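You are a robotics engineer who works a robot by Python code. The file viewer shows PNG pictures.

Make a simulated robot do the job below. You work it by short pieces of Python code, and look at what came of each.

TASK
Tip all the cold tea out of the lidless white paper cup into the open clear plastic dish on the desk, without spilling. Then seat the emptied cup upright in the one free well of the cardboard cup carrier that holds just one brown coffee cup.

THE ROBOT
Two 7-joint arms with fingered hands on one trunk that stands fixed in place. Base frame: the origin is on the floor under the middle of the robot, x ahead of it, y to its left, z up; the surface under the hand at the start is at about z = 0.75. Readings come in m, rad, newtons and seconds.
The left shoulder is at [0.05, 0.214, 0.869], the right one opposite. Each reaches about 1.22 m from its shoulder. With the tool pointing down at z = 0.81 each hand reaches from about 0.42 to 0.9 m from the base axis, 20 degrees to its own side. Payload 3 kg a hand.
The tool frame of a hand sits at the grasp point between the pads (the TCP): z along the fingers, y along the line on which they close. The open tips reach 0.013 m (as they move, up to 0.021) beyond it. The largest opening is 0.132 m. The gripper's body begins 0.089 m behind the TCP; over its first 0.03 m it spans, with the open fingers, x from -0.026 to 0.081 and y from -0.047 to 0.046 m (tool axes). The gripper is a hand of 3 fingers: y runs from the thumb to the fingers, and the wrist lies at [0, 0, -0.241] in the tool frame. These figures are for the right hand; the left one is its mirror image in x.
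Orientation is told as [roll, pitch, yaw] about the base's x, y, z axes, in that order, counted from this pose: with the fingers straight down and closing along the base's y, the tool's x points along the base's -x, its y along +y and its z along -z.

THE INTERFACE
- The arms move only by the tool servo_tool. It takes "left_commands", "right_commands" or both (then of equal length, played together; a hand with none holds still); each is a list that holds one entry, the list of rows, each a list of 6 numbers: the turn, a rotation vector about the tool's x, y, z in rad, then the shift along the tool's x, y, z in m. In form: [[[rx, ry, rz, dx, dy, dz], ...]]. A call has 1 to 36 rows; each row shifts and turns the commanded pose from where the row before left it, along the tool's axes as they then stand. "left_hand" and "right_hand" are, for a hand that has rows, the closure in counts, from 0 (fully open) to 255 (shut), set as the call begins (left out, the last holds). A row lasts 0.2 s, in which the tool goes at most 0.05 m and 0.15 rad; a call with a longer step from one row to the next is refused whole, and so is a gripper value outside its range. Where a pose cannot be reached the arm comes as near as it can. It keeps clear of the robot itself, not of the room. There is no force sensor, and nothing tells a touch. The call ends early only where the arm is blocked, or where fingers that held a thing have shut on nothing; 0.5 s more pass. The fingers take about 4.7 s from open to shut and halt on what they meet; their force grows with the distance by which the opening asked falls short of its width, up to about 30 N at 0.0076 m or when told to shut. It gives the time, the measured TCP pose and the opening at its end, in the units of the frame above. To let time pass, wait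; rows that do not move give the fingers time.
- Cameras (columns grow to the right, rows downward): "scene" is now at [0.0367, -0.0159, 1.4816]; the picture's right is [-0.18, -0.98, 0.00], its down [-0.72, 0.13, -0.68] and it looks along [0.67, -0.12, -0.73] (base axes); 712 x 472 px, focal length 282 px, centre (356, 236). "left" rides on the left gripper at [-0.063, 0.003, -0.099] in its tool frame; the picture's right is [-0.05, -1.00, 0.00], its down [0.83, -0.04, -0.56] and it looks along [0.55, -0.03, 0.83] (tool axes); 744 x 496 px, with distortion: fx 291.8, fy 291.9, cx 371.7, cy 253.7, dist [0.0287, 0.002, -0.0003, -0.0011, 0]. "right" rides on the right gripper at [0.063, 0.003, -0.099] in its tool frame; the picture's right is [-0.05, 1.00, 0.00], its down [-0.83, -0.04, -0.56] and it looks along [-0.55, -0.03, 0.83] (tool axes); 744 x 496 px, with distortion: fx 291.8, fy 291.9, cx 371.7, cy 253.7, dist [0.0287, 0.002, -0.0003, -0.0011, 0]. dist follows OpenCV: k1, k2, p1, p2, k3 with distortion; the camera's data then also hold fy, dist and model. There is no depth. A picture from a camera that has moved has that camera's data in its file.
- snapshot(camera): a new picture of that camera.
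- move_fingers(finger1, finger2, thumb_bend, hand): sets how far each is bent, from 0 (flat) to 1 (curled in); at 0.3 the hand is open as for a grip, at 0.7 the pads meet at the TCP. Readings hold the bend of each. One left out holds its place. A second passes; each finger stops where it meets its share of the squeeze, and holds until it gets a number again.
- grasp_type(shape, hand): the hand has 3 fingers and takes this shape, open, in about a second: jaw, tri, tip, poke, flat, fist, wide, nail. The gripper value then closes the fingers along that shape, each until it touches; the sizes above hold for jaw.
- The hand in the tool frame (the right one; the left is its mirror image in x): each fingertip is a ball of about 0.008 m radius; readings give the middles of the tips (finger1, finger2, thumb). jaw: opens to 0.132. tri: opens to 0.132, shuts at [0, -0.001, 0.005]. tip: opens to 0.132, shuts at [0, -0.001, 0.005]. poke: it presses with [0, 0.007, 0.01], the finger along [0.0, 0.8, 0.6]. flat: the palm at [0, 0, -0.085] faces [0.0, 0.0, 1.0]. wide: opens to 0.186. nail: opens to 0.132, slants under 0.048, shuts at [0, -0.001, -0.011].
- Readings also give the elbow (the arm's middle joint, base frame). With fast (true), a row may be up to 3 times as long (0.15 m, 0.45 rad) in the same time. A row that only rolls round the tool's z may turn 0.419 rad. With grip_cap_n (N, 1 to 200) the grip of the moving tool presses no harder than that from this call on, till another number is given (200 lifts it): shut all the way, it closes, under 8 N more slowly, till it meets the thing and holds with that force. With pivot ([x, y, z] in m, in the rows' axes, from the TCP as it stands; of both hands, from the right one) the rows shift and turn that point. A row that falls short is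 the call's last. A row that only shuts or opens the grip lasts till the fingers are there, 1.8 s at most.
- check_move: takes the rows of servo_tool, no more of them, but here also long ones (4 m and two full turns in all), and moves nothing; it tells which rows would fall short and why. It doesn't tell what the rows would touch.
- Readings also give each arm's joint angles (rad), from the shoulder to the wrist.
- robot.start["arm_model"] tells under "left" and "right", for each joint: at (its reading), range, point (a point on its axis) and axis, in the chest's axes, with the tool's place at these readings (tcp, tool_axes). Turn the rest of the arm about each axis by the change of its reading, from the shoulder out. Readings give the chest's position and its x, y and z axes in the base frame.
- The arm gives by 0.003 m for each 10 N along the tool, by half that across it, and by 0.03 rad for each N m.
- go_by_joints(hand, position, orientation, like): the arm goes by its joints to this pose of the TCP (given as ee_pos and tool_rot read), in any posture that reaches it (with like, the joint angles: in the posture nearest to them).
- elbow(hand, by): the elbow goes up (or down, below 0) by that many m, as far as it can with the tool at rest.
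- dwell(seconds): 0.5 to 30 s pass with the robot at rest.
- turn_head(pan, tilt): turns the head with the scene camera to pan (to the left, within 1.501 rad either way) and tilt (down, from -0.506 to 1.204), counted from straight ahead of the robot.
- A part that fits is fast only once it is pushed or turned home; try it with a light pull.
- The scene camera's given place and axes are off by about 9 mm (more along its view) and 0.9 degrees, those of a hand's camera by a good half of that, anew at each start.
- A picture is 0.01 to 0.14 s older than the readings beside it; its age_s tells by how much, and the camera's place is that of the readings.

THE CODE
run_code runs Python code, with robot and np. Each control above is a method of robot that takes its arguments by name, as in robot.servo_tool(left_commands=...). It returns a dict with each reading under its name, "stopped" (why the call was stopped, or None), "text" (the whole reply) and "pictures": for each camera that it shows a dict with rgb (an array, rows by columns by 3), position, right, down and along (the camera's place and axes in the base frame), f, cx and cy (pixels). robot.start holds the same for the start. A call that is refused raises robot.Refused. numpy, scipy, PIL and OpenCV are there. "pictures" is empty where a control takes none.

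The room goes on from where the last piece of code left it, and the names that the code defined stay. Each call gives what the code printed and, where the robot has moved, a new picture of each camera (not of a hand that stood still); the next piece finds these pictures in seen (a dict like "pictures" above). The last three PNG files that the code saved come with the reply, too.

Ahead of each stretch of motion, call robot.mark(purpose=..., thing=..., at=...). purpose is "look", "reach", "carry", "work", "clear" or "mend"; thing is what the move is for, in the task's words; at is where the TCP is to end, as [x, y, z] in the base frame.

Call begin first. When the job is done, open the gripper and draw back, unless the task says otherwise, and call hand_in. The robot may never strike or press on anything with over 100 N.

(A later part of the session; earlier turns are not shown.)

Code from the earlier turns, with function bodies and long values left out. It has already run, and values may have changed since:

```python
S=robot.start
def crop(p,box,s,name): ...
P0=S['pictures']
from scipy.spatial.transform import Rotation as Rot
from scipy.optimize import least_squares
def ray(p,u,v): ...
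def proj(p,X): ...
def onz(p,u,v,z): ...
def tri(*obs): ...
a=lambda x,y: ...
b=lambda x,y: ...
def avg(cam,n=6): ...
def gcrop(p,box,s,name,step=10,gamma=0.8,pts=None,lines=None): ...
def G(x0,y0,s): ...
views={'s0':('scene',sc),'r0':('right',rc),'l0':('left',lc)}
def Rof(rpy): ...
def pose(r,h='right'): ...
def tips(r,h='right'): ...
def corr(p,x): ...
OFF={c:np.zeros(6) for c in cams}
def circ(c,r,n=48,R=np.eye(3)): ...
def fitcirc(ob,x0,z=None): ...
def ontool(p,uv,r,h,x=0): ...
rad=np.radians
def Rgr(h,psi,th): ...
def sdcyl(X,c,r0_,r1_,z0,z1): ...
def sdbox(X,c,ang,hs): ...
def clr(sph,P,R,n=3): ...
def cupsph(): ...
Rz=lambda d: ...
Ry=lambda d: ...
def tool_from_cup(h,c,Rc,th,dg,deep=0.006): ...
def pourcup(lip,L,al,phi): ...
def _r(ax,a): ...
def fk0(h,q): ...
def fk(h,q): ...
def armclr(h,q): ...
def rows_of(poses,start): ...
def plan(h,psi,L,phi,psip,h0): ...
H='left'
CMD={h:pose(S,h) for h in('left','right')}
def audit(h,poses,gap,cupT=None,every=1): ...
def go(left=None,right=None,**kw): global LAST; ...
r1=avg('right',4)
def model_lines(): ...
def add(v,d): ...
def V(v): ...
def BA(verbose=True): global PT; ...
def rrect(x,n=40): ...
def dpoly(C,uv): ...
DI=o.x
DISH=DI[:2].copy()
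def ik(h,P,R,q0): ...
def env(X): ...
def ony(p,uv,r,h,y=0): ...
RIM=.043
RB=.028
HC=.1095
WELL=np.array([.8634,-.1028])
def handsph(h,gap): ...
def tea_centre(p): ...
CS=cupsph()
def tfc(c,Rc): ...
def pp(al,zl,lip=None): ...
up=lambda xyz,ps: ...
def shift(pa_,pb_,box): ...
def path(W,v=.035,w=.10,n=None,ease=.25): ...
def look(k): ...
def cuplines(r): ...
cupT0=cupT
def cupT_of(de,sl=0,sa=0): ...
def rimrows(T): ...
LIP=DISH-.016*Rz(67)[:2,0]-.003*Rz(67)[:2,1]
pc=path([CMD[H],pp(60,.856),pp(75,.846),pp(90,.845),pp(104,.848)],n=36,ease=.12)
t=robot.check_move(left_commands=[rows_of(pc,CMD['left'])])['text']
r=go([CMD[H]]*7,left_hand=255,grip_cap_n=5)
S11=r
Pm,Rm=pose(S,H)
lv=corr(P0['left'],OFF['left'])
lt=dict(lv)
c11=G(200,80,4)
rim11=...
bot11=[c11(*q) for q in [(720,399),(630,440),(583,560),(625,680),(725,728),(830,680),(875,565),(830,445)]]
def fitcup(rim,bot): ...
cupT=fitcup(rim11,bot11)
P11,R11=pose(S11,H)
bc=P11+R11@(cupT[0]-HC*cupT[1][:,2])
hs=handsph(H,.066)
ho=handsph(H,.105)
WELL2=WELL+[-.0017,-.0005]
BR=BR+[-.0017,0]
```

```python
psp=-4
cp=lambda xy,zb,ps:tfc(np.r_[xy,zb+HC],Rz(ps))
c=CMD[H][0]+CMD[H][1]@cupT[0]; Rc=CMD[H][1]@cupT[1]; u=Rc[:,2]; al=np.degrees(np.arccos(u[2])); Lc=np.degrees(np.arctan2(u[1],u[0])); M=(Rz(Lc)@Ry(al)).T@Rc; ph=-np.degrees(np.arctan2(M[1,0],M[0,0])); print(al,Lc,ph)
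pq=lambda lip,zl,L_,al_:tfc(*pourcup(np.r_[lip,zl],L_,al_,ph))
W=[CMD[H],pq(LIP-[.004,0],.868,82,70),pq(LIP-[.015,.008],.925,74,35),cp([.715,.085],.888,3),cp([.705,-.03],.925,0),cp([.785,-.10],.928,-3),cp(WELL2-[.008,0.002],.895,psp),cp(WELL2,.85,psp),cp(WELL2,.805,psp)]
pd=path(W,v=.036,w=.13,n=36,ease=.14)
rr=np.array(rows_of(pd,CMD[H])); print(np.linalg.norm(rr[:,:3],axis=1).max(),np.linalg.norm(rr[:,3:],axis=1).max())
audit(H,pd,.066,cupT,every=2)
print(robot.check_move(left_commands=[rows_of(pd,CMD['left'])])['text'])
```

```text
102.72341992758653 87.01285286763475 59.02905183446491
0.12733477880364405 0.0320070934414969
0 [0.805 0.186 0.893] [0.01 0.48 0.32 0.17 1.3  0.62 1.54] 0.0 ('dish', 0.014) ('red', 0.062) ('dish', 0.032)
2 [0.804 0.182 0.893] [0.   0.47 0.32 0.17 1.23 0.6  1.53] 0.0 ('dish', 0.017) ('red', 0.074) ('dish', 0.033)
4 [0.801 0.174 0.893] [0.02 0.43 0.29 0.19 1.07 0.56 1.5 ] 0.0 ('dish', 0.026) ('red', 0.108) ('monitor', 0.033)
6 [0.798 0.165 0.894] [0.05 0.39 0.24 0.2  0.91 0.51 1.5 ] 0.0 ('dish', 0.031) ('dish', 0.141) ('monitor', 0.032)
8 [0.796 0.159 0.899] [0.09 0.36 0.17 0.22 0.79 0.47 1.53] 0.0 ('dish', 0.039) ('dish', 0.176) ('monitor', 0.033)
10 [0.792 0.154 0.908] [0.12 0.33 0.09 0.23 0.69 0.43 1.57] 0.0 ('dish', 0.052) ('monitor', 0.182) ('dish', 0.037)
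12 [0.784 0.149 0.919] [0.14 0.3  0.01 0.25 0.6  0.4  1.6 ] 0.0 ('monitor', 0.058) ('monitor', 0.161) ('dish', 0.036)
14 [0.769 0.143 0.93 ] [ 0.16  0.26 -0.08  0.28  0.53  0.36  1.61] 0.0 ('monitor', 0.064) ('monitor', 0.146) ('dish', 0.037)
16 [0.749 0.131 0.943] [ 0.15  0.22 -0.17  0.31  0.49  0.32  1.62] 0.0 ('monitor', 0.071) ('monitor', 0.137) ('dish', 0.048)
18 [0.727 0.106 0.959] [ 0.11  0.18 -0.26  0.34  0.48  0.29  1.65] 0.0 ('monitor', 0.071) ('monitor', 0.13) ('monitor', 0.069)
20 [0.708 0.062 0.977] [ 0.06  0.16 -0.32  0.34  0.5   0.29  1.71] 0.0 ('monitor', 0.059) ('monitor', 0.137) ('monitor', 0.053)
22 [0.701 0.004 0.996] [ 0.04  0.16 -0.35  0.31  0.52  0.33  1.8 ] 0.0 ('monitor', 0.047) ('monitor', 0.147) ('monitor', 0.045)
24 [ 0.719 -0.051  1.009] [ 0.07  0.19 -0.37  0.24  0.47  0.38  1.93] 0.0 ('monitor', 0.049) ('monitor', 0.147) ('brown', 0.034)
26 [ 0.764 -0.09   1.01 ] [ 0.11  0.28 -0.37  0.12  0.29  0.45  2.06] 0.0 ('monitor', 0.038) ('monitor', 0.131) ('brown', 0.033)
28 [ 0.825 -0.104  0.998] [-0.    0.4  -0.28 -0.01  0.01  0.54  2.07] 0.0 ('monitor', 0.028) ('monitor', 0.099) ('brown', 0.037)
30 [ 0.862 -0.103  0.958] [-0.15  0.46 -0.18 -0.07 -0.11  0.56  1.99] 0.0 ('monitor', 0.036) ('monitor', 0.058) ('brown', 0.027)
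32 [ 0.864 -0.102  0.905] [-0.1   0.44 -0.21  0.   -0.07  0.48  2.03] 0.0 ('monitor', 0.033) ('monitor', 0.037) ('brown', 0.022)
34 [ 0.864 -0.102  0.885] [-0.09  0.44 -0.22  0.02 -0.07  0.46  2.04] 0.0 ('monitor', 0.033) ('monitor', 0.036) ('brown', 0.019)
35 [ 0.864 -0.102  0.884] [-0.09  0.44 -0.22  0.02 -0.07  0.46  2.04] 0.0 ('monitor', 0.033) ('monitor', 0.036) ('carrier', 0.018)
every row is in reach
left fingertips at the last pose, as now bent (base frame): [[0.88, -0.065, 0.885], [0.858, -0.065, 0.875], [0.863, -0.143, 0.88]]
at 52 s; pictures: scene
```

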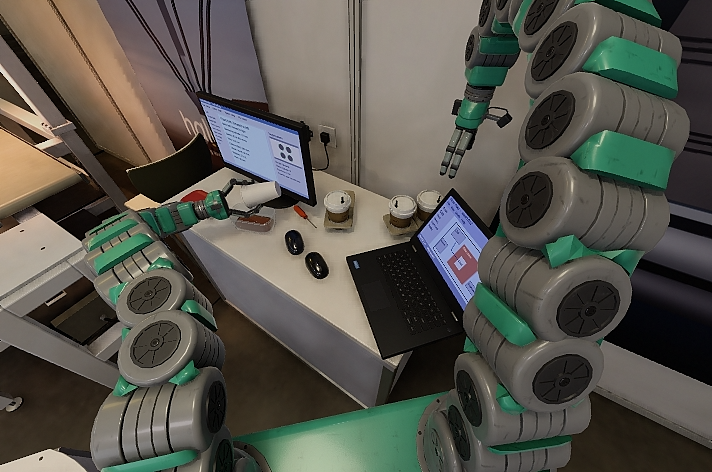

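```python
ct=lambda xy,zb,ps,t:tfc(np.r_[xy,zb+HC]+Rz(ps)@[-.03*np.sin(rad(t)),0,0],Rz(ps)@Ry(-t))
W=[CMD[H],pq(LIP-[.004,0],.868,82,70),pq(LIP-[.015,.008],.925,74,35),cp([.715,.085],.888,3),ct([.698,-.035],.925,0,5),ct([.78,-.11],.926,-2,8),ct(WELL2-[.012,0.006],.888,-3,7),ct(WELL2,.845,-3,3),cp(WELL2,.806,-3)]
pd=path(W,v=.031,w=.135,n=36,ease=.14)
rr=np.array(rows_of(pd,CMD[H])); print(np.linalg.norm(rr[:,:3],axis=1).max(),np.linalg.norm(rr[:,3:],axis=1).max())
audit(H,pd,.066,cupT,every=2)
mc=min(min(clr(hs,P,R,1)[0][1],clr(CS,P+R@cupT[0],R@cupT[1],1)[0][1]) for P,R in pd[3:]); print(mc)
t=robot.check_move(left_commands=[rows_of(pd,CMD['left'])])['text']; print(t)
if t.startswith('every row') and mc>.015 and np.linalg.norm(rr[:,:3],axis=1).max()<.15:
    robot.mark(purpose='carry',thing='emptied white paper cup, to the free well of the cup carrier',at=[float(v) for v in cp(WELL2,.753,-3)[0]])
    r=go(pd); S12=r; print(r['left_fingertips'])
    for c in('left','right','scene'): views[c[0]+'12']=(c,avg(c,3))
    ln=cuplines(r)+[circ([*WELL2,.787],.0373)]
    gcrop(V('r12'),(330,260,500,450),6,'a.png',20,gamma=.6,lines=ln)
    gcrop(V('l12'),(160,60,620,496),3,'c.png',20,gamma=.6,lines=[circ([*WELL2,.787],.0373)],pts=[PT['seam'],PT['seam2']])
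```

```text
0.13584775217643538 0.02835488719404918
0 [0.805 0.186 0.893] [0.01 0.48 0.32 0.17 1.3  0.62 1.54] 0.0 ('dish', 0.014) ('red', 0.062) ('dish', 0.032)
2 [0.803 0.182 0.893] [0.   0.47 0.32 0.17 1.22 0.6  1.52] 0.0 ('dish', 0.017) ('red', 0.075) ('dish', 0.034)
4 [0.801 0.172 0.893] [0.02 0.43 0.28 0.19 1.04 0.55 1.5 ] 0.0 ('dish', 0.027) ('red', 0.113) ('monitor', 0.033)
6 [0.798 0.164 0.895] [0.06 0.39 0.22 0.21 0.88 0.5  1.5 ] 0.0 ('dish', 0.032) ('dish', 0.148) ('monitor', 0.032)
8 [0.795 0.158 0.901] [0.1  0.35 0.14 0.22 0.76 0.46 1.54] 0.0 ('dish', 0.043) ('dish', 0.188) ('monitor', 0.035)
10 [0.789 0.153 0.912] [0.13 0.32 0.06 0.24 0.66 0.42 1.58] 0.0 ('monitor', 0.058) ('monitor', 0.174) ('dish', 0.036)
12 [0.777 0.146 0.925] [ 0.16  0.28 -0.04  0.26  0.57  0.38  1.61] 0.0 ('monitor', 0.06) ('monitor', 0.152) ('dish', 0.036)
14 [0.757 0.134 0.939] [ 0.16  0.23 -0.14  0.3   0.5   0.34  1.63] 0.0 ('monitor', 0.066) ('monitor', 0.138) ('dish', 0.045)
16 [0.733 0.111 0.955] [ 0.12  0.19 -0.24  0.33  0.48  0.3   1.65] 0.0 ('monitor', 0.069) ('monitor', 0.129) ('dish', 0.066)
18 [0.711 0.074 0.973] [ 0.06  0.16 -0.31  0.35  0.5   0.28  1.69] 0.0 ('monitor', 0.066) ('monitor', 0.137) ('monitor', 0.059)
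20 [0.696 0.024 0.99 ] [ 0.    0.14 -0.35  0.35  0.53  0.29  1.74] 0.0 ('monitor', 0.059) ('monitor', 0.156) ('monitor', 0.053)
22 [ 0.699 -0.029  1.004] [-0.01  0.15 -0.37  0.32  0.55  0.3   1.83] 0.0 ('monitor', 0.068) ('monitor', 0.167) ('brown', 0.045)
24 [ 0.726 -0.076  1.011] [ 0.05  0.18 -0.41  0.25  0.5   0.33  1.97] 0.0 ('monitor', 0.055) ('monitor', 0.163) ('brown', 0.035)
26 [ 0.773 -0.106  1.008] [ 0.12  0.25 -0.42  0.16  0.31  0.37  2.12] 0.0 ('monitor', 0.047) ('monitor', 0.143) ('brown', 0.029)
28 [ 0.826 -0.112  0.991] [ 0.11  0.33 -0.38  0.08  0.09  0.42  2.16] 0.0 ('monitor', 0.037) ('monitor', 0.106) ('brown', 0.03)
30 [ 0.859 -0.105  0.952] [ 0.05  0.41 -0.32  0.01 -0.05  0.47  2.12] 0.0 ('monitor', 0.033) ('monitor', 0.061) ('brown', 0.031)
32 [ 0.864 -0.101  0.905] [ 0.    0.45 -0.28 -0.02 -0.1   0.49  2.08] 0.0 ('monitor', 0.035) ('monitor', 0.039) ('brown', 0.023)
34 [ 0.864 -0.102  0.886] [-0.01  0.47 -0.28 -0.03 -0.11  0.5   2.08] 0.0 ('monitor', 0.034) ('monitor', 0.037) ('brown', 0.019)
35 [ 0.864 -0.102  0.885] [-0.01  0.47 -0.27 -0.03 -0.11  0.5   2.08] 0.0 ('monitor', 0.034) ('monitor', 0.037) ('brown', 0.019)
0.019
every row is in reach
left fingertips at the last pose, as now bent (base frame): [[0.879, -0.065, 0.885], [0.857, -0.065, 0.876], [0.863, -0.143, 0.881]]
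left t 59.6 stopped None pos [ 0.8648 -0.1009  0.8848] err [ 0.0011  0.0011 -0.0007] [ 0.07 -0.33 -0.03] gap 0.0611 q [-0.002, 0.468, -0.281, -0.024, -0.106, 0.494, 2.079]
[[-0.012, 0.037, 0.0051], [0.0119, 0.036, 0.006], [0.0, -0.0423, 0.0042]]
at 60 s; pictures: scene, left, a.png, c.png
```

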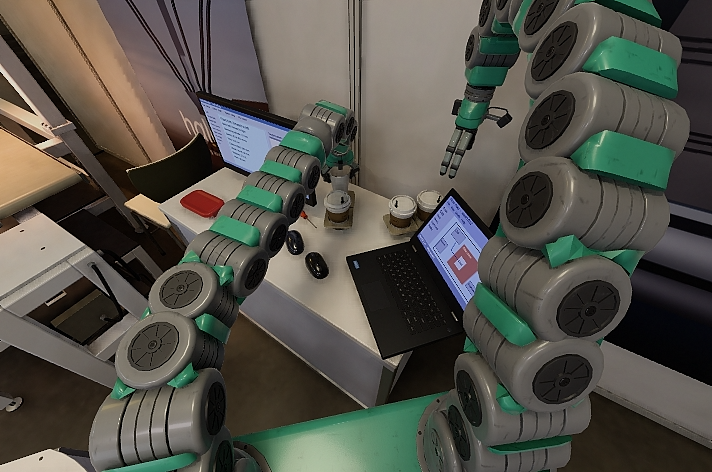

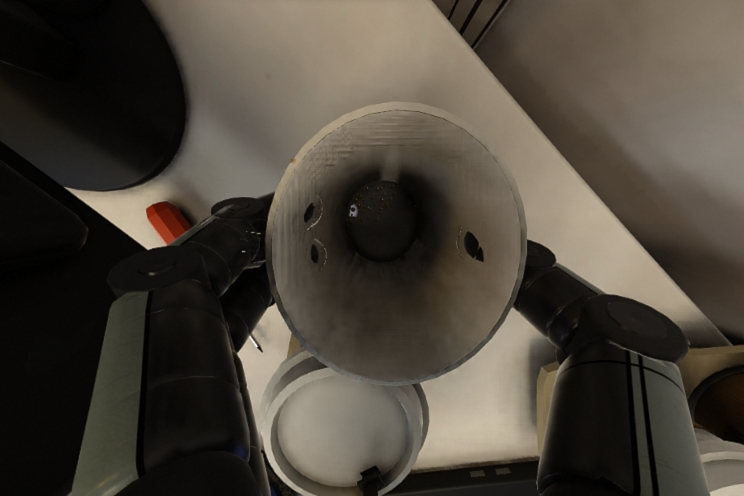

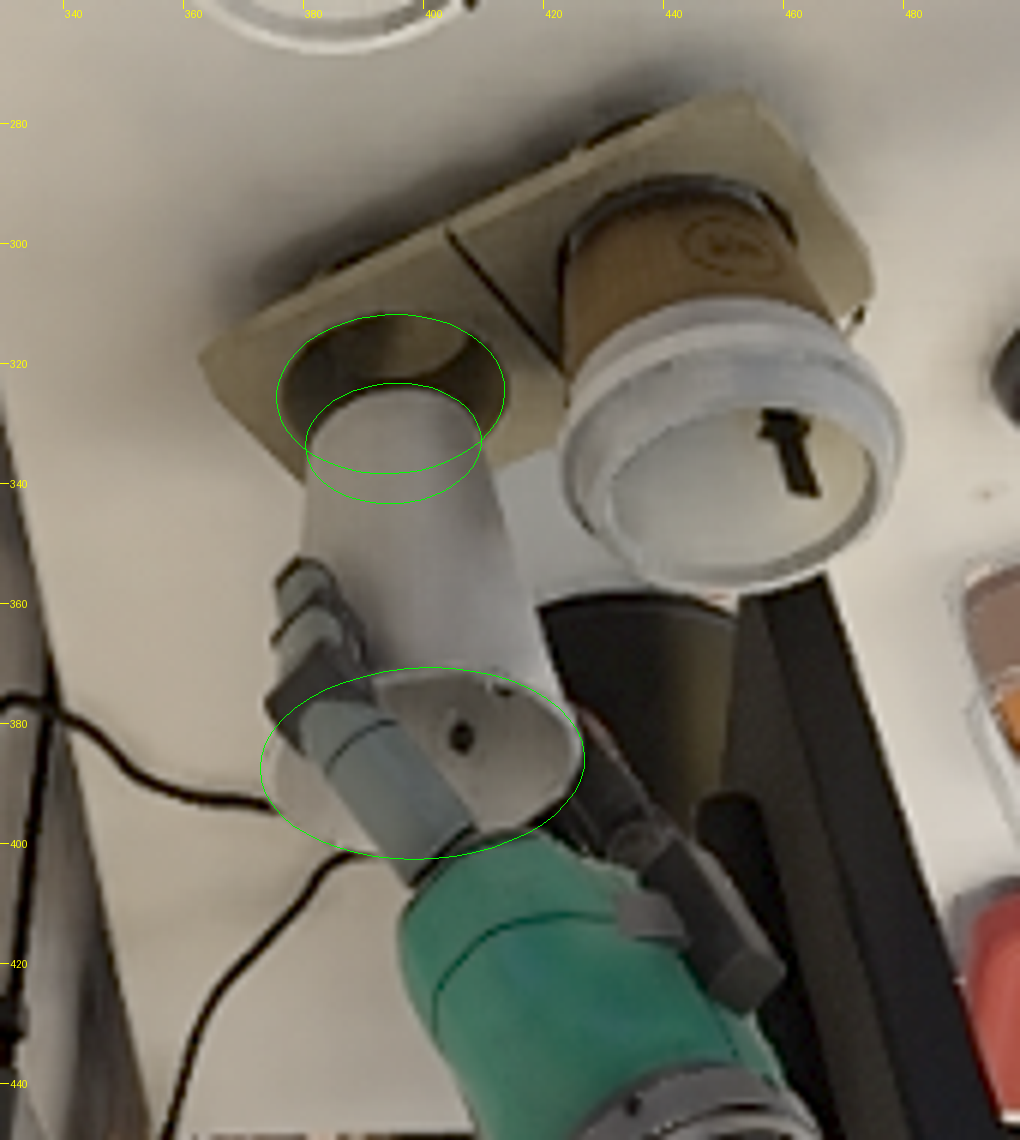

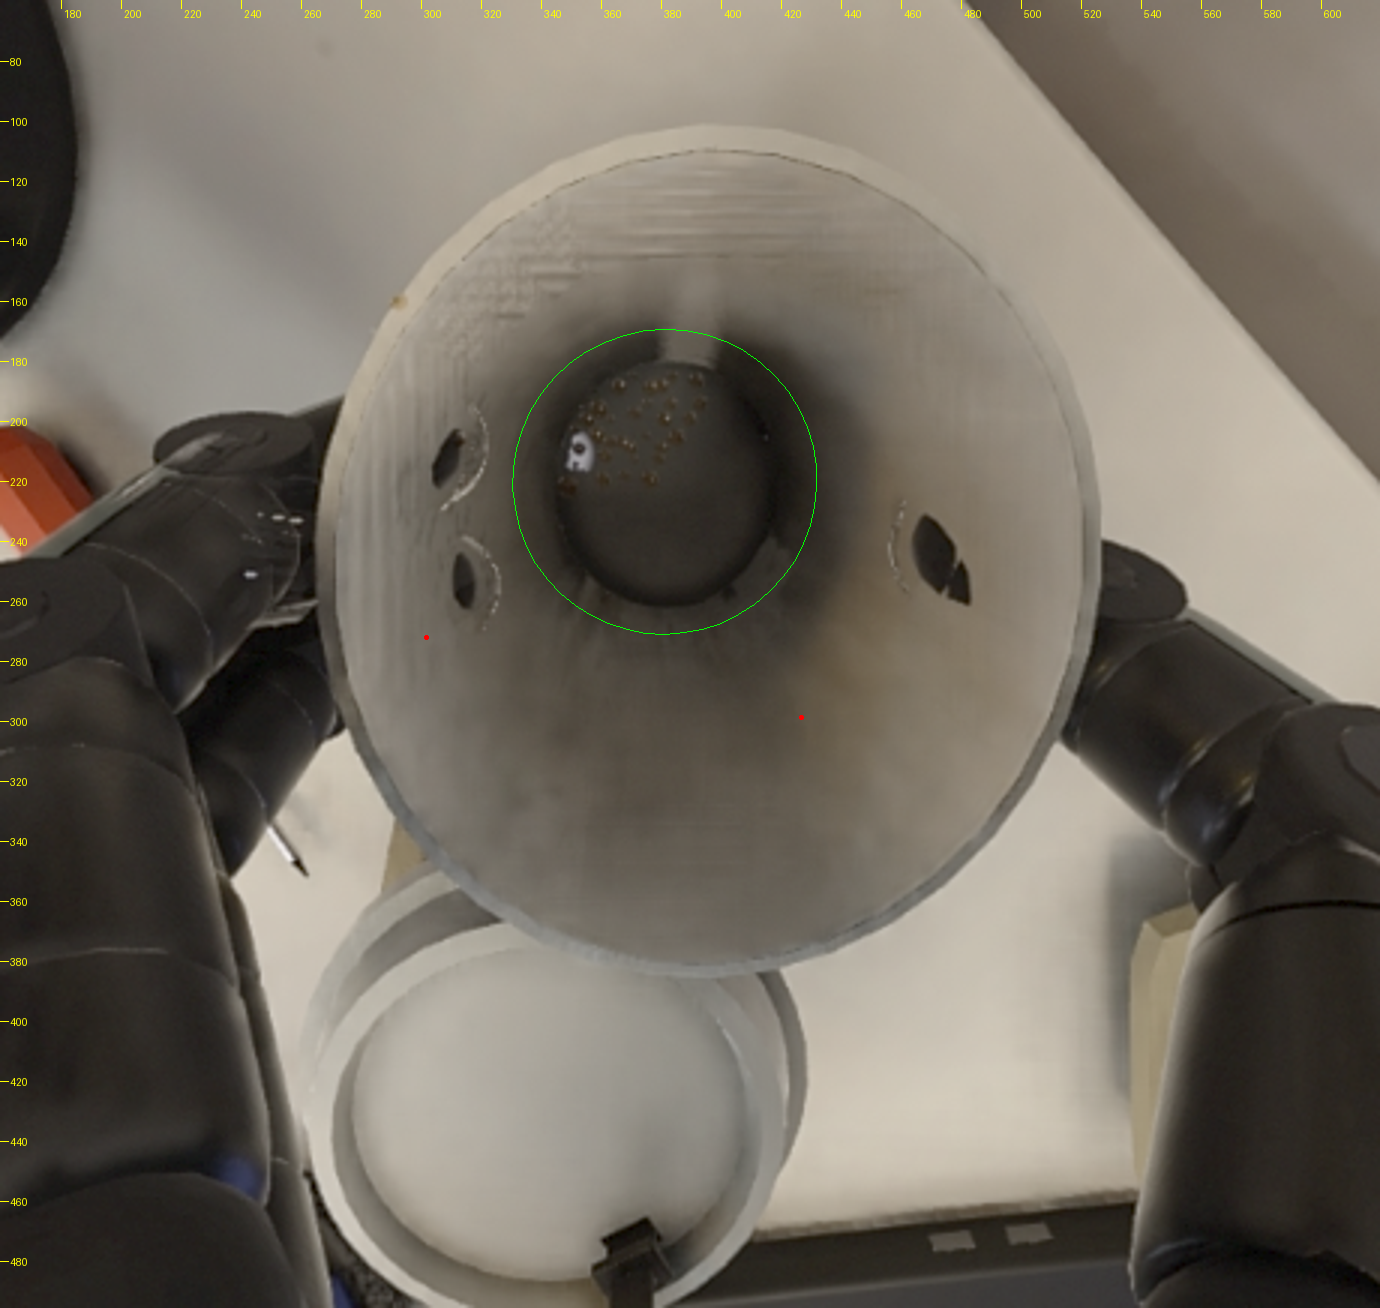

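```python
pe=path([CMD[H],cp(WELL2-[.0007,.0007],.7525,-3)],n=10,ease=.4)
audit(H,pe,.066,cupT,every=3)
t=robot.check_move(left_commands=[rows_of(pe,CMD['left'])])['text']; print(t)
if t.startswith('every row'):
    robot.mark(purpose='carry',thing='emptied white paper cup, into the free well of the cup carrier',at=[float(v) for v in pe[-1][0]])
    r=go(pe); S13=r; print(r['left_fingertips'])
    for c in('left','right','scene'): views[c[0]+'13']=(c,avg(c,3))
    ln=cuplines(r)+[circ([*WELL2,.787],.0373)]
    gcrop(V('r13'),(330,260,500,450),6,'a.png',20,gamma=.6,lines=ln)
    gcrop(V('l13'),(160,60,620,496),3,'c.png',20,gamma=.6)
    for nm,box in dict(seam=(395,290,420,308),plug=(450,322,472,348)).items(): print(nm,shift(views['r12'][1],views['r13'][1],box))
```

```text
0 [ 0.864 -0.102  0.885] [-0.01  0.47 -0.28 -0.03 -0.11  0.5   2.08] 0.0 ('monitor', 0.034) ('monitor', 0.037) ('brown', 0.019)
3 [ 0.863 -0.102  0.868] [ 0.    0.47 -0.29 -0.01 -0.11  0.48  2.09] 0.0 ('brown', 0.034) ('monitor', 0.038) ('carrier', 0.001)
6 [ 0.863 -0.103  0.841] [ 0.01  0.47 -0.3   0.   -0.11  0.46  2.11] 0.0 ('brown', 0.025) ('monitor', 0.038) ('carrier', -0.013)
9 [ 0.863 -0.103  0.832] [ 0.02  0.47 -0.3   0.01 -0.11  0.45  2.11] 0.0 ('brown', 0.02) ('monitor', 0.038) ('carrier', -0.017)
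every row is in reach
left fingertips at the last pose, as now bent (base frame): [[0.879, -0.066, 0.832], [0.857, -0.066, 0.822], [0.863, -0.144, 0.828]]
left t 61.8 stopped None pos [ 0.8638 -0.1016  0.8349] err [0.0008 0.0011 0.0029] [ 0.07 -0.33 -0.03] gap 0.0607 q [0.033, 0.473, -0.309, 0.007, -0.117, 0.449, 2.115]
[[-0.012, 0.037, 0.0051], [0.0117, 0.0356, 0.005], [0.0, -0.0423, 0.0042]]
seam (array([-0.18,  0.02]), 0.939)
plug (array([-0.04,  0.44]), 0.991)
at 62 s; pictures: scene, left, a.png, c.png
```

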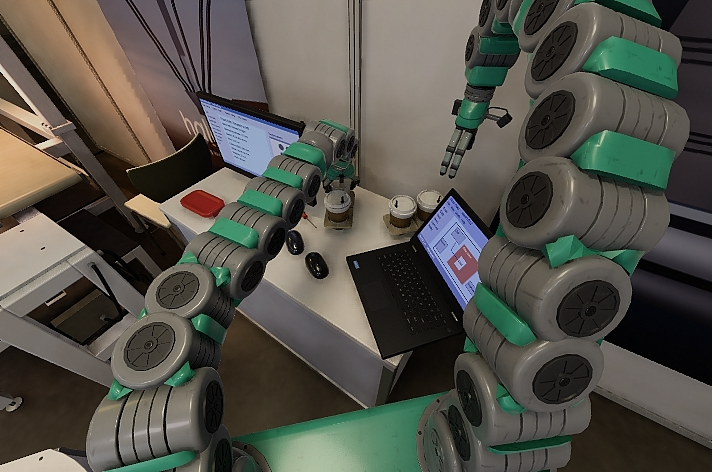

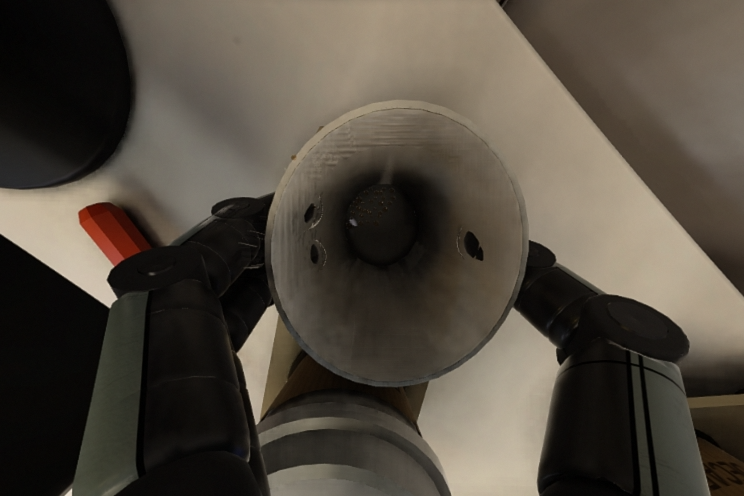

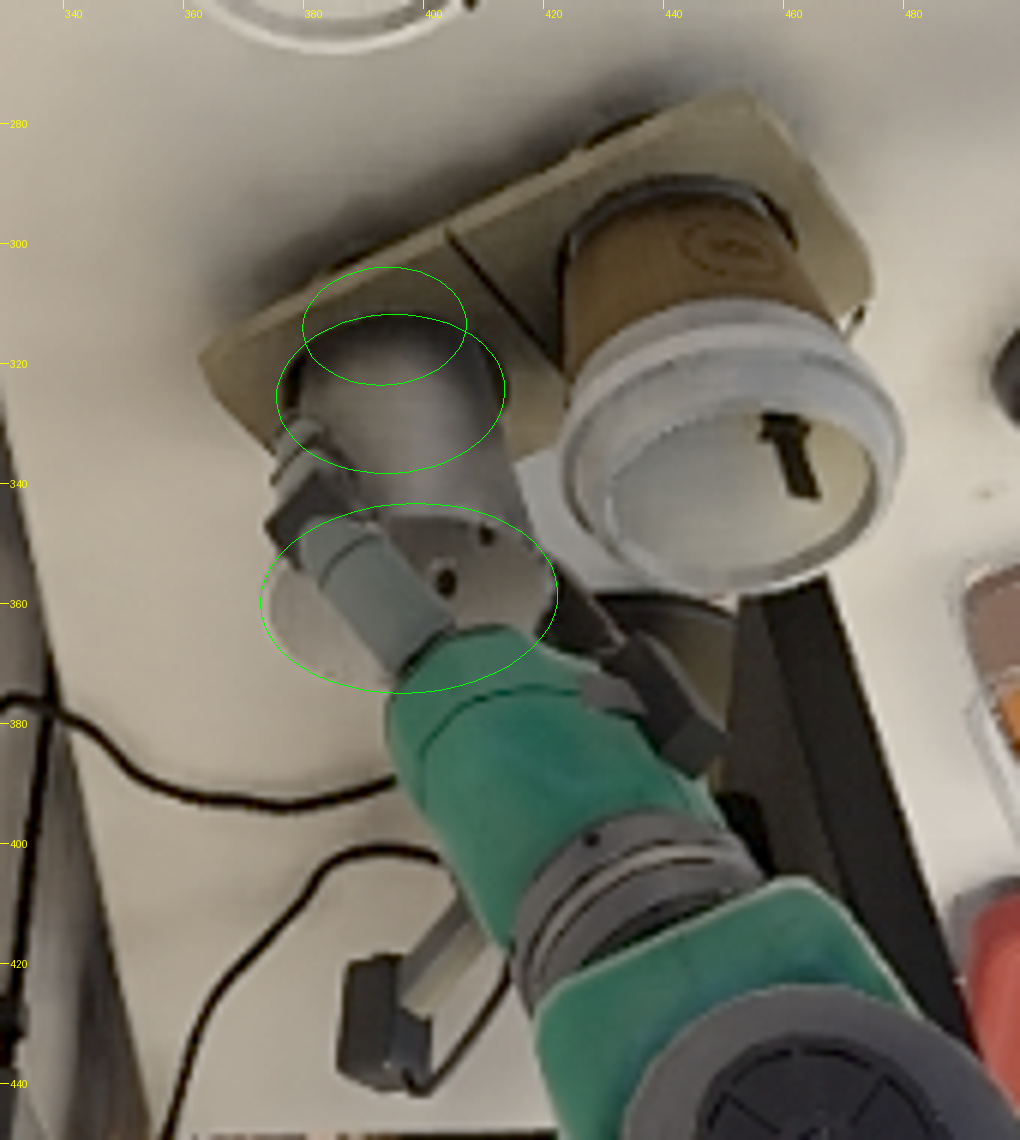

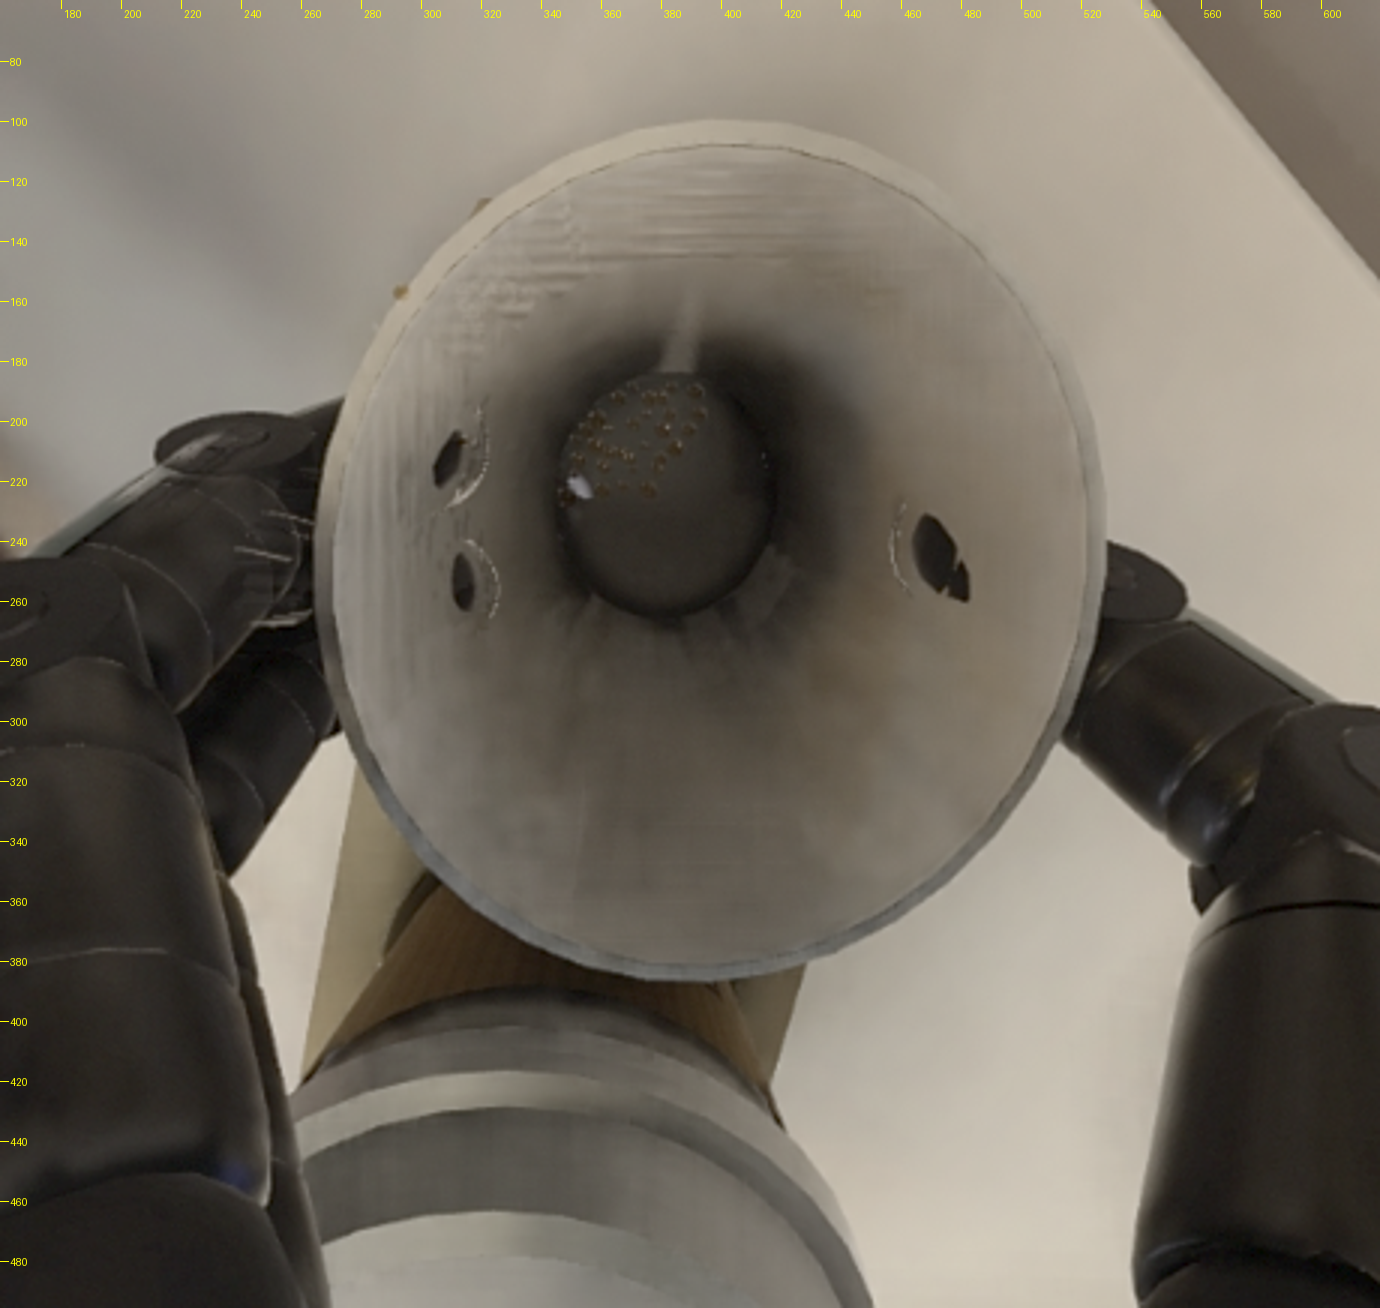

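```python
W=[CMD[H],(CMD[H][0]+[-.008,-.001,.055],Rgr(H,-3,67)),(np.array([.825,-.122,.955]),Rgr(H,-2,63)),(np.array([.74,-.125,1.03]),Rgr(H,0,58))]
pf=path(W,v=.03,n=12,ease=.3)
robot.mark(purpose='clear',thing='emptied white paper cup',at=[float(v) for v in pf[-1][0]])
r=go([CMD[H]],left_hand=45); print(r['left_fingertips'])
audit(H,pf,.11,every=1)
ho=handsph(H,.11); print([round(float((sdcyl(P+ho[:,:3]@R.T,WELL2,RB,RIM+.001,.756,.867)-ho[:,3]).min()),3) for P,R in pf])
print(robot.check_move(left_commands=[rows_of(pf,CMD['left'])])['text'])
look(14); gcrop(V('r14'),(330,260,500,450),6,'a.png',20,gamma=.6); gcrop(V('l14'),(0,0,744,496),1,'c.png',0)
```

```text
left t 63.4 stopped None pos [ 0.8624 -0.1013  0.8316] err [-0.0006  0.0014 -0.0004] [ 0.07 -0.33 -0.03] gap 0.1085 q [0.033, 0.473, -0.309, 0.007, -0.119, 0.449, 2.115]
[[-0.0111, 0.0622, 0.0056], [0.0124, 0.0625, 0.0051], [-0.0001, -0.0638, 0.0038]]
0 [ 0.863 -0.103  0.833] [ 0.03  0.48 -0.31  0.   -0.12  0.45  2.11] 0.0 ('brown', 0.021) ('monitor', 0.038) 
1 [ 0.862 -0.102  0.844] [ 0.04  0.47 -0.31  0.   -0.11  0.45  2.11] 0.0 ('brown', 0.026) ('monitor', 0.038) 
2 [ 0.859 -0.102  0.867] [ 0.05  0.45 -0.32  0.01 -0.08  0.46  2.11] 0.0 ('monitor', 0.032) ('monitor', 0.038) 
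3 [ 0.853 -0.105  0.895] [ 0.07  0.43 -0.33  0.01 -0.05  0.46  2.12] 0.0 ('monitor', 0.031) ('monitor', 0.044) 
4 [ 0.843 -0.112  0.922] [ 0.08  0.41 -0.35  0.03 -0.01  0.45  2.15] 0.0 ('monitor', 0.034) ('monitor', 0.061) 
5 [ 0.83  -0.12   0.947] [ 0.09  0.38 -0.37  0.05  0.03  0.44  2.18] 0.0 ('monitor', 0.038) ('monitor', 0.085) 
6 [ 0.813 -0.125  0.97 ] [ 0.09  0.34 -0.38  0.08  0.1   0.42  2.2 ] 0.0 ('monitor', 0.044) ('monitor', 0.11) 
7 [ 0.792 -0.127  0.99 ] [ 0.08  0.29 -0.4   0.12  0.17  0.39  2.2 ] 0.0 ('monitor', 0.046) ('monitor', 0.135) 
8 [ 0.769 -0.127  1.009] [ 0.05  0.25 -0.4   0.16  0.25  0.37  2.18] 0.0 ('monitor', 0.05) ('monitor', 0.16) 
9 [ 0.75  -0.126  1.023] [ 0.02  0.22 -0.4   0.2   0.31  0.35  2.17] 0.0 ('monitor', 0.059) ('monitor', 0.18) 
10 [ 0.741 -0.125  1.029] [ 0.    0.21 -0.4   0.21  0.33  0.34  2.16] 0.0 ('monitor', 0.065) ('monitor', 0.19) 
11 [ 0.74  -0.125  1.03 ] [ 0.    0.21 -0.4   0.21  0.33  0.34  2.16] 0.0 ('monitor', 0.065) ('monitor', 0.191) 
[0.003, 0.005, 0.009, 0.019, 0.04, 0.064, 0.088, 0.112, 0.137, 0.158, 0.168, 0.169]
every row is in reach
left fingertips at the last pose, as now bent (base frame): [[0.754, -0.063, 1.031], [0.733, -0.063, 1.019], [0.743, -0.189, 1.026]]
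at 63 s; pictures: scene, left, a.png, c.png
```

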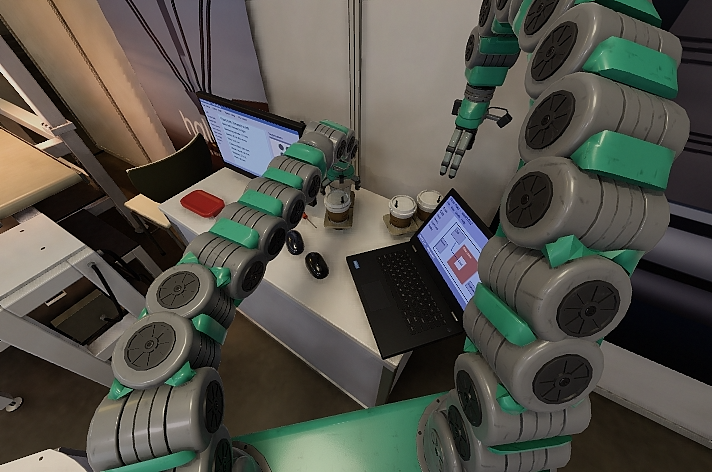

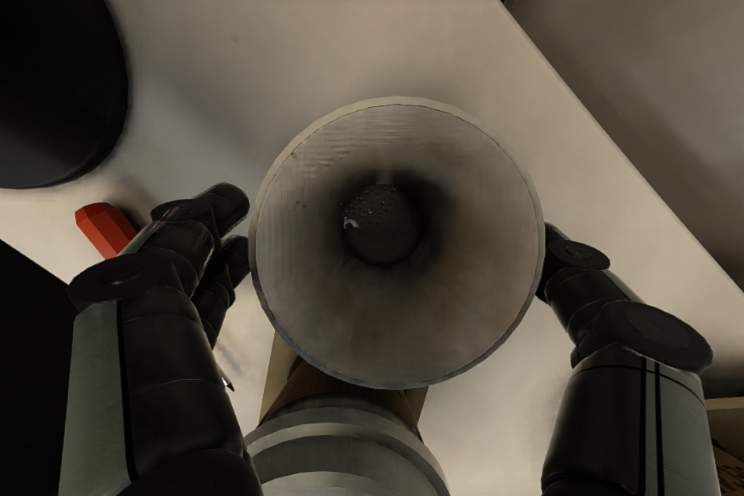

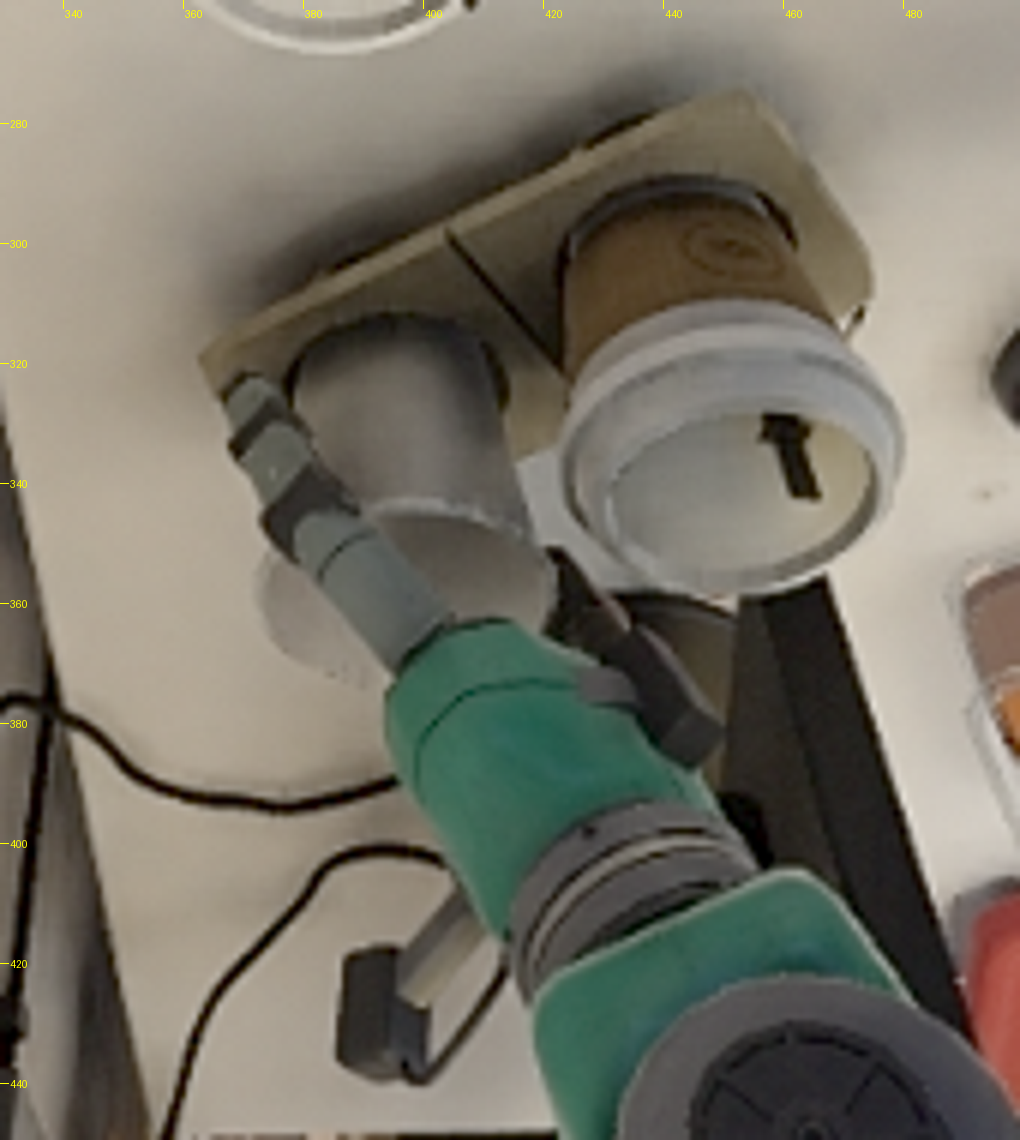

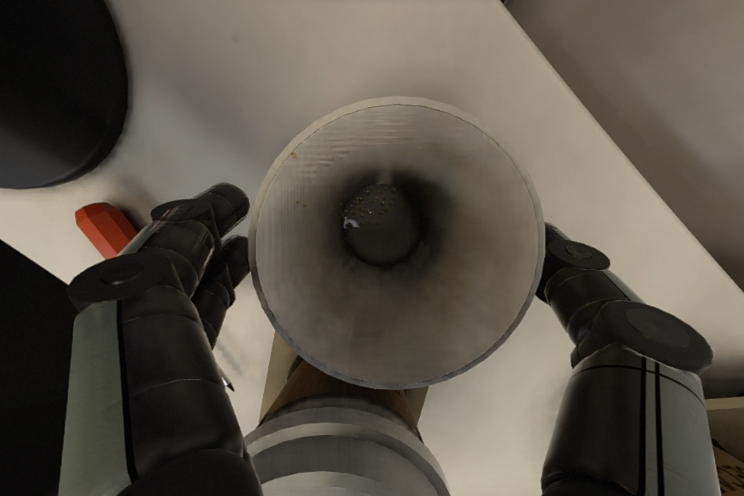

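```python
W=[CMD[H],(CMD[H][0]+[-.008,-.003,.055],Rgr(H,-3,67)),(np.array([.825,-.128,.955]),Rgr(H,-2,63)),(np.array([.74,-.13,1.04]),Rgr(H,0,58))]
pf=path(W,v=.03,n=12,ease=.3); ho=handsph(H,.132); mc=min(clr(ho,P,R,1)[0][1] for P,R in pf); print(mc)
assert mc>.018
robot.mark(purpose='clear',thing='emptied white paper cup',at=[float(v) for v in pf[-1][0]])
r=go(pf,left_hand=0)
for c in('left','right','scene'): views[c[0]+'15']=(c,avg(c,4))
ln=[circ([*WELL2,.863],RIM)]
gcrop(V('r15'),(330,250,560,450),5,'a.png',20,gamma=.7,lines=ln)
gcrop(V('l15'),(0,0,520,330),3,'c.png',20,gamma=.7,lines=ln)
for nm,box in dict(laptop=(470,150,530,230),screen=(340,20,480,160),mouse=(490,290,538,338),cups2=(275,140,425,270),monitor=(445,400,500,490),red=(488,410,525,450),plug=(450,322,472,348)).items(): print(nm,shift(r1,views['r15'][1],box))
```

```text
0.021
left t 66.3 stopped None pos [ 0.7411 -0.1295  1.0396] err [ 0.0011  0.0005 -0.0004] [-0.05 -0.09  0.08] gap 0.1318 q [0.072, 0.206, -0.436, 0.185, 0.365, 0.365, 2.18]
laptop (array([-0.07,  0.14]), 0.982)
screen (array([-0.34,  0.52]), 0.998)
mouse (array([0.08, 0.66]), 0.988)
cups2 (array([-0.1 ,  0.51]), 0.979)
monitor (array([ 0.27, -1.84]), 0.805)
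red (array([-0.2 ,  0.17]), 0.772)
plug (array([0.67, 0.69]), 0.994)
at 66 s; pictures: scene, left, a.png, c.png
```

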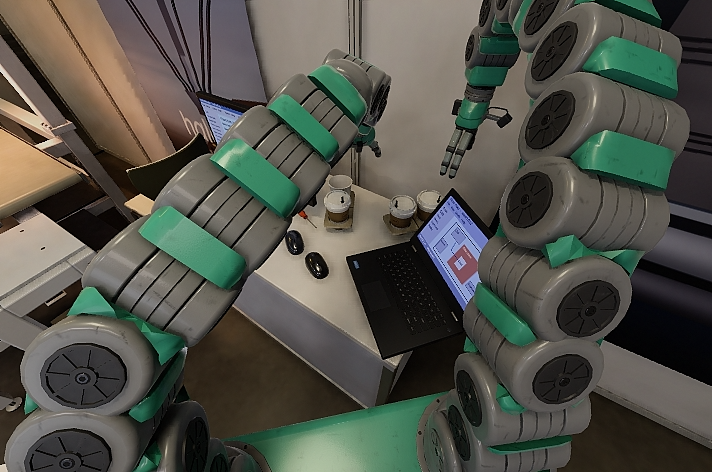

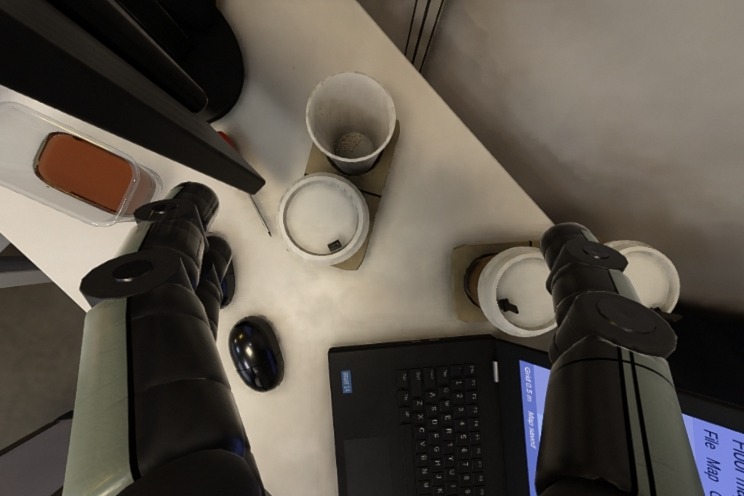

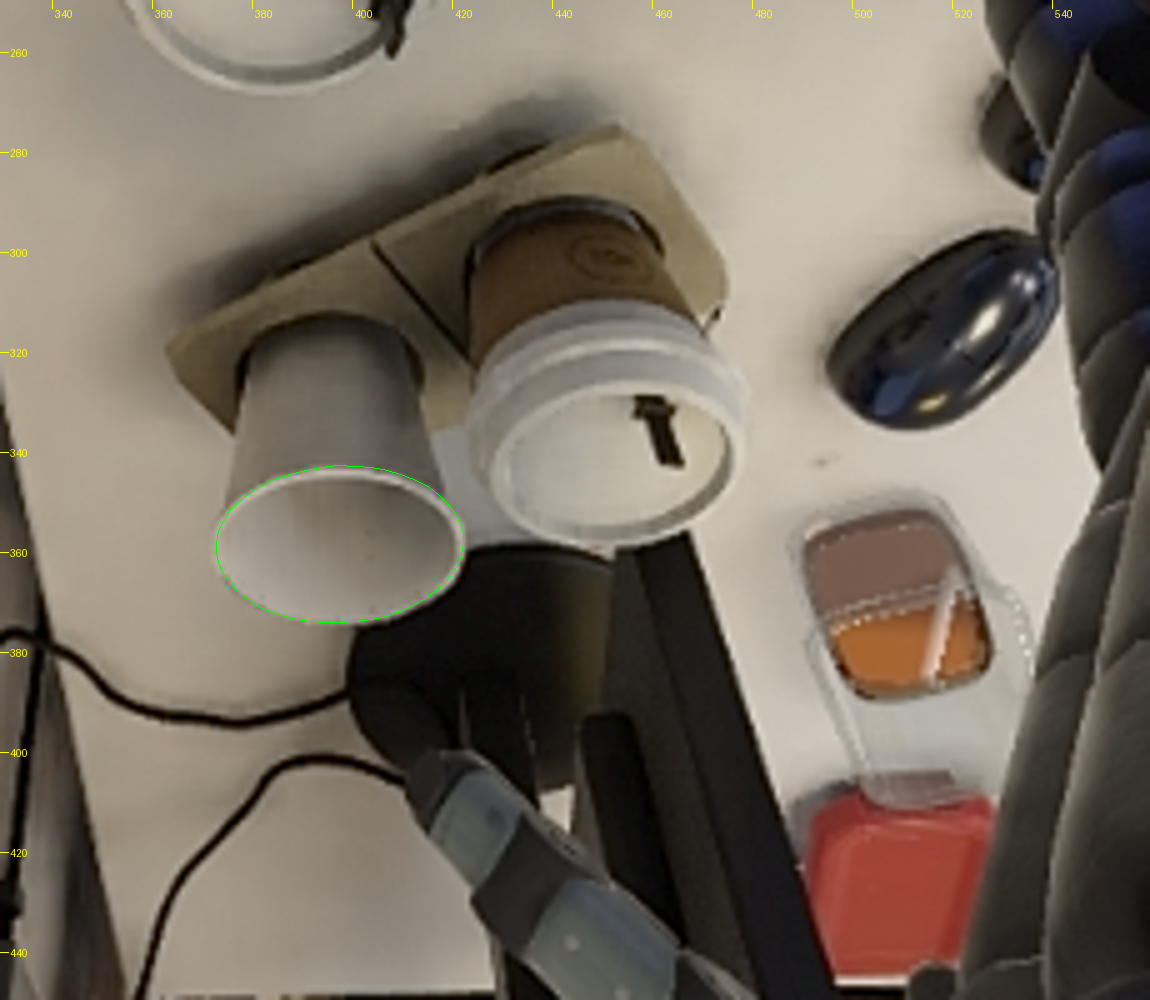

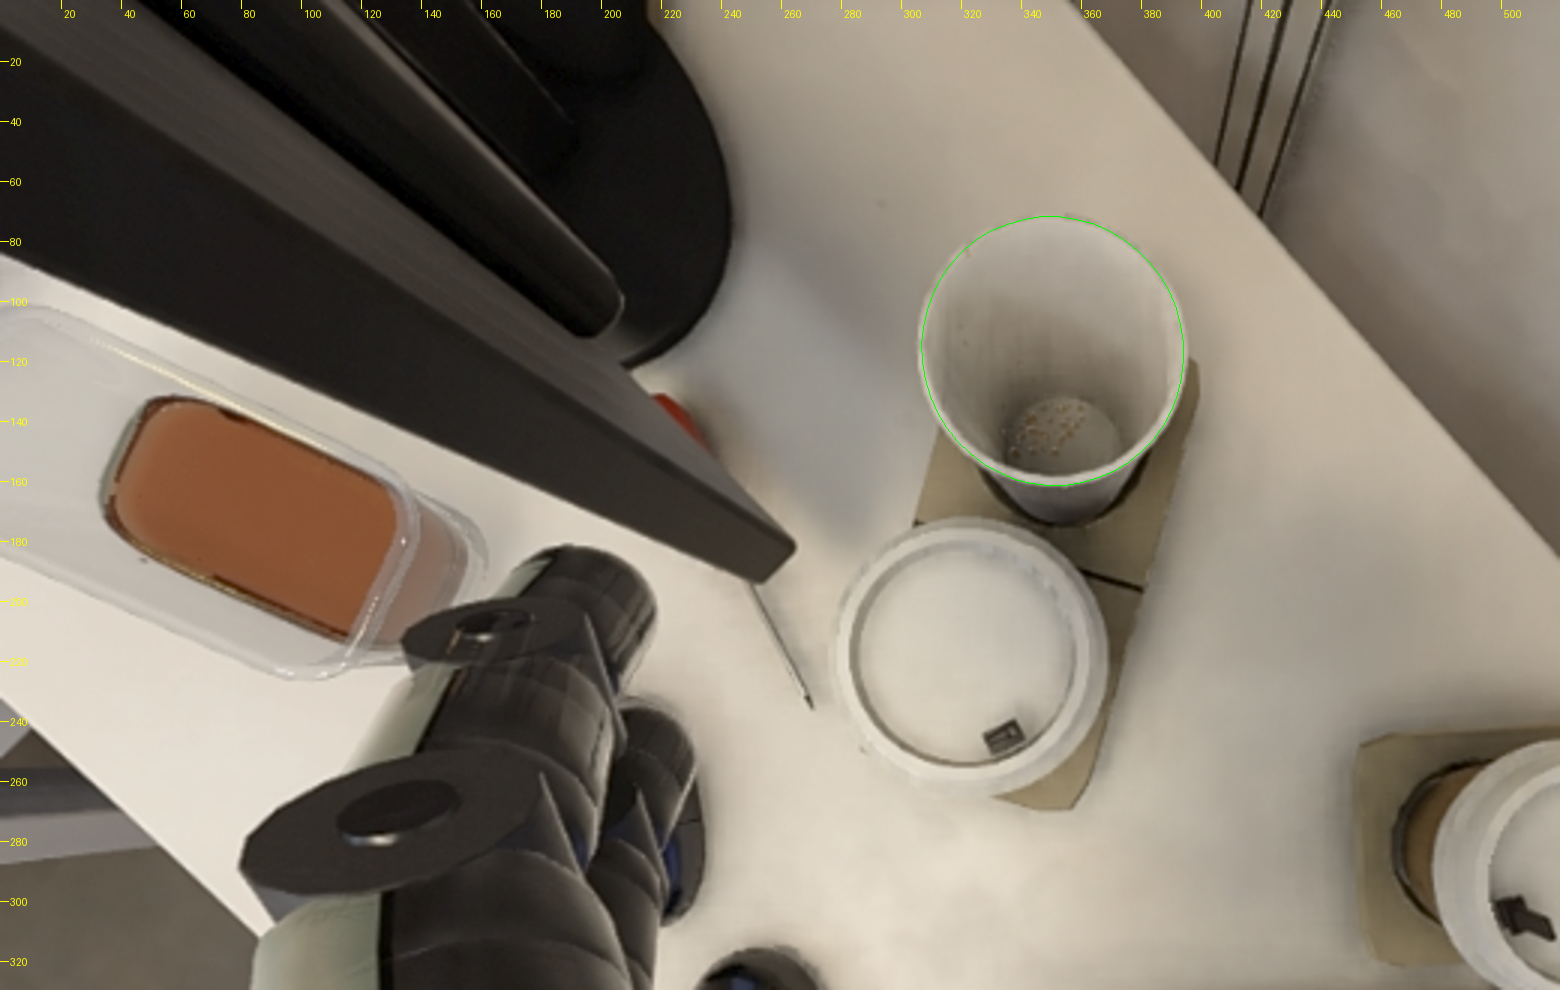

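```python
print(proj(V('l15'),[PT['monBR'],PT['monBRb'],PT['sdtip']]),[G(0,0,3)(*q) for q in[(762,584),(797,546),(813,709)]])
gcrop(V('l15'),(0,60,320,280),4,'c.png',20,gamma=.9,lines=[rrect(DI)],pts=[PT['monBR'],PT['monBRb'],PT['sdtip']])
```

```text
[[251.84   193.453 ]
 [264.9387 180.6137]
 [270.2871 235.1092]] [(253.5, 194.16666666666666), (265.1666666666667, 181.5), (270.5, 235.83333333333334)]
at 66 s; pictures: c.png
```

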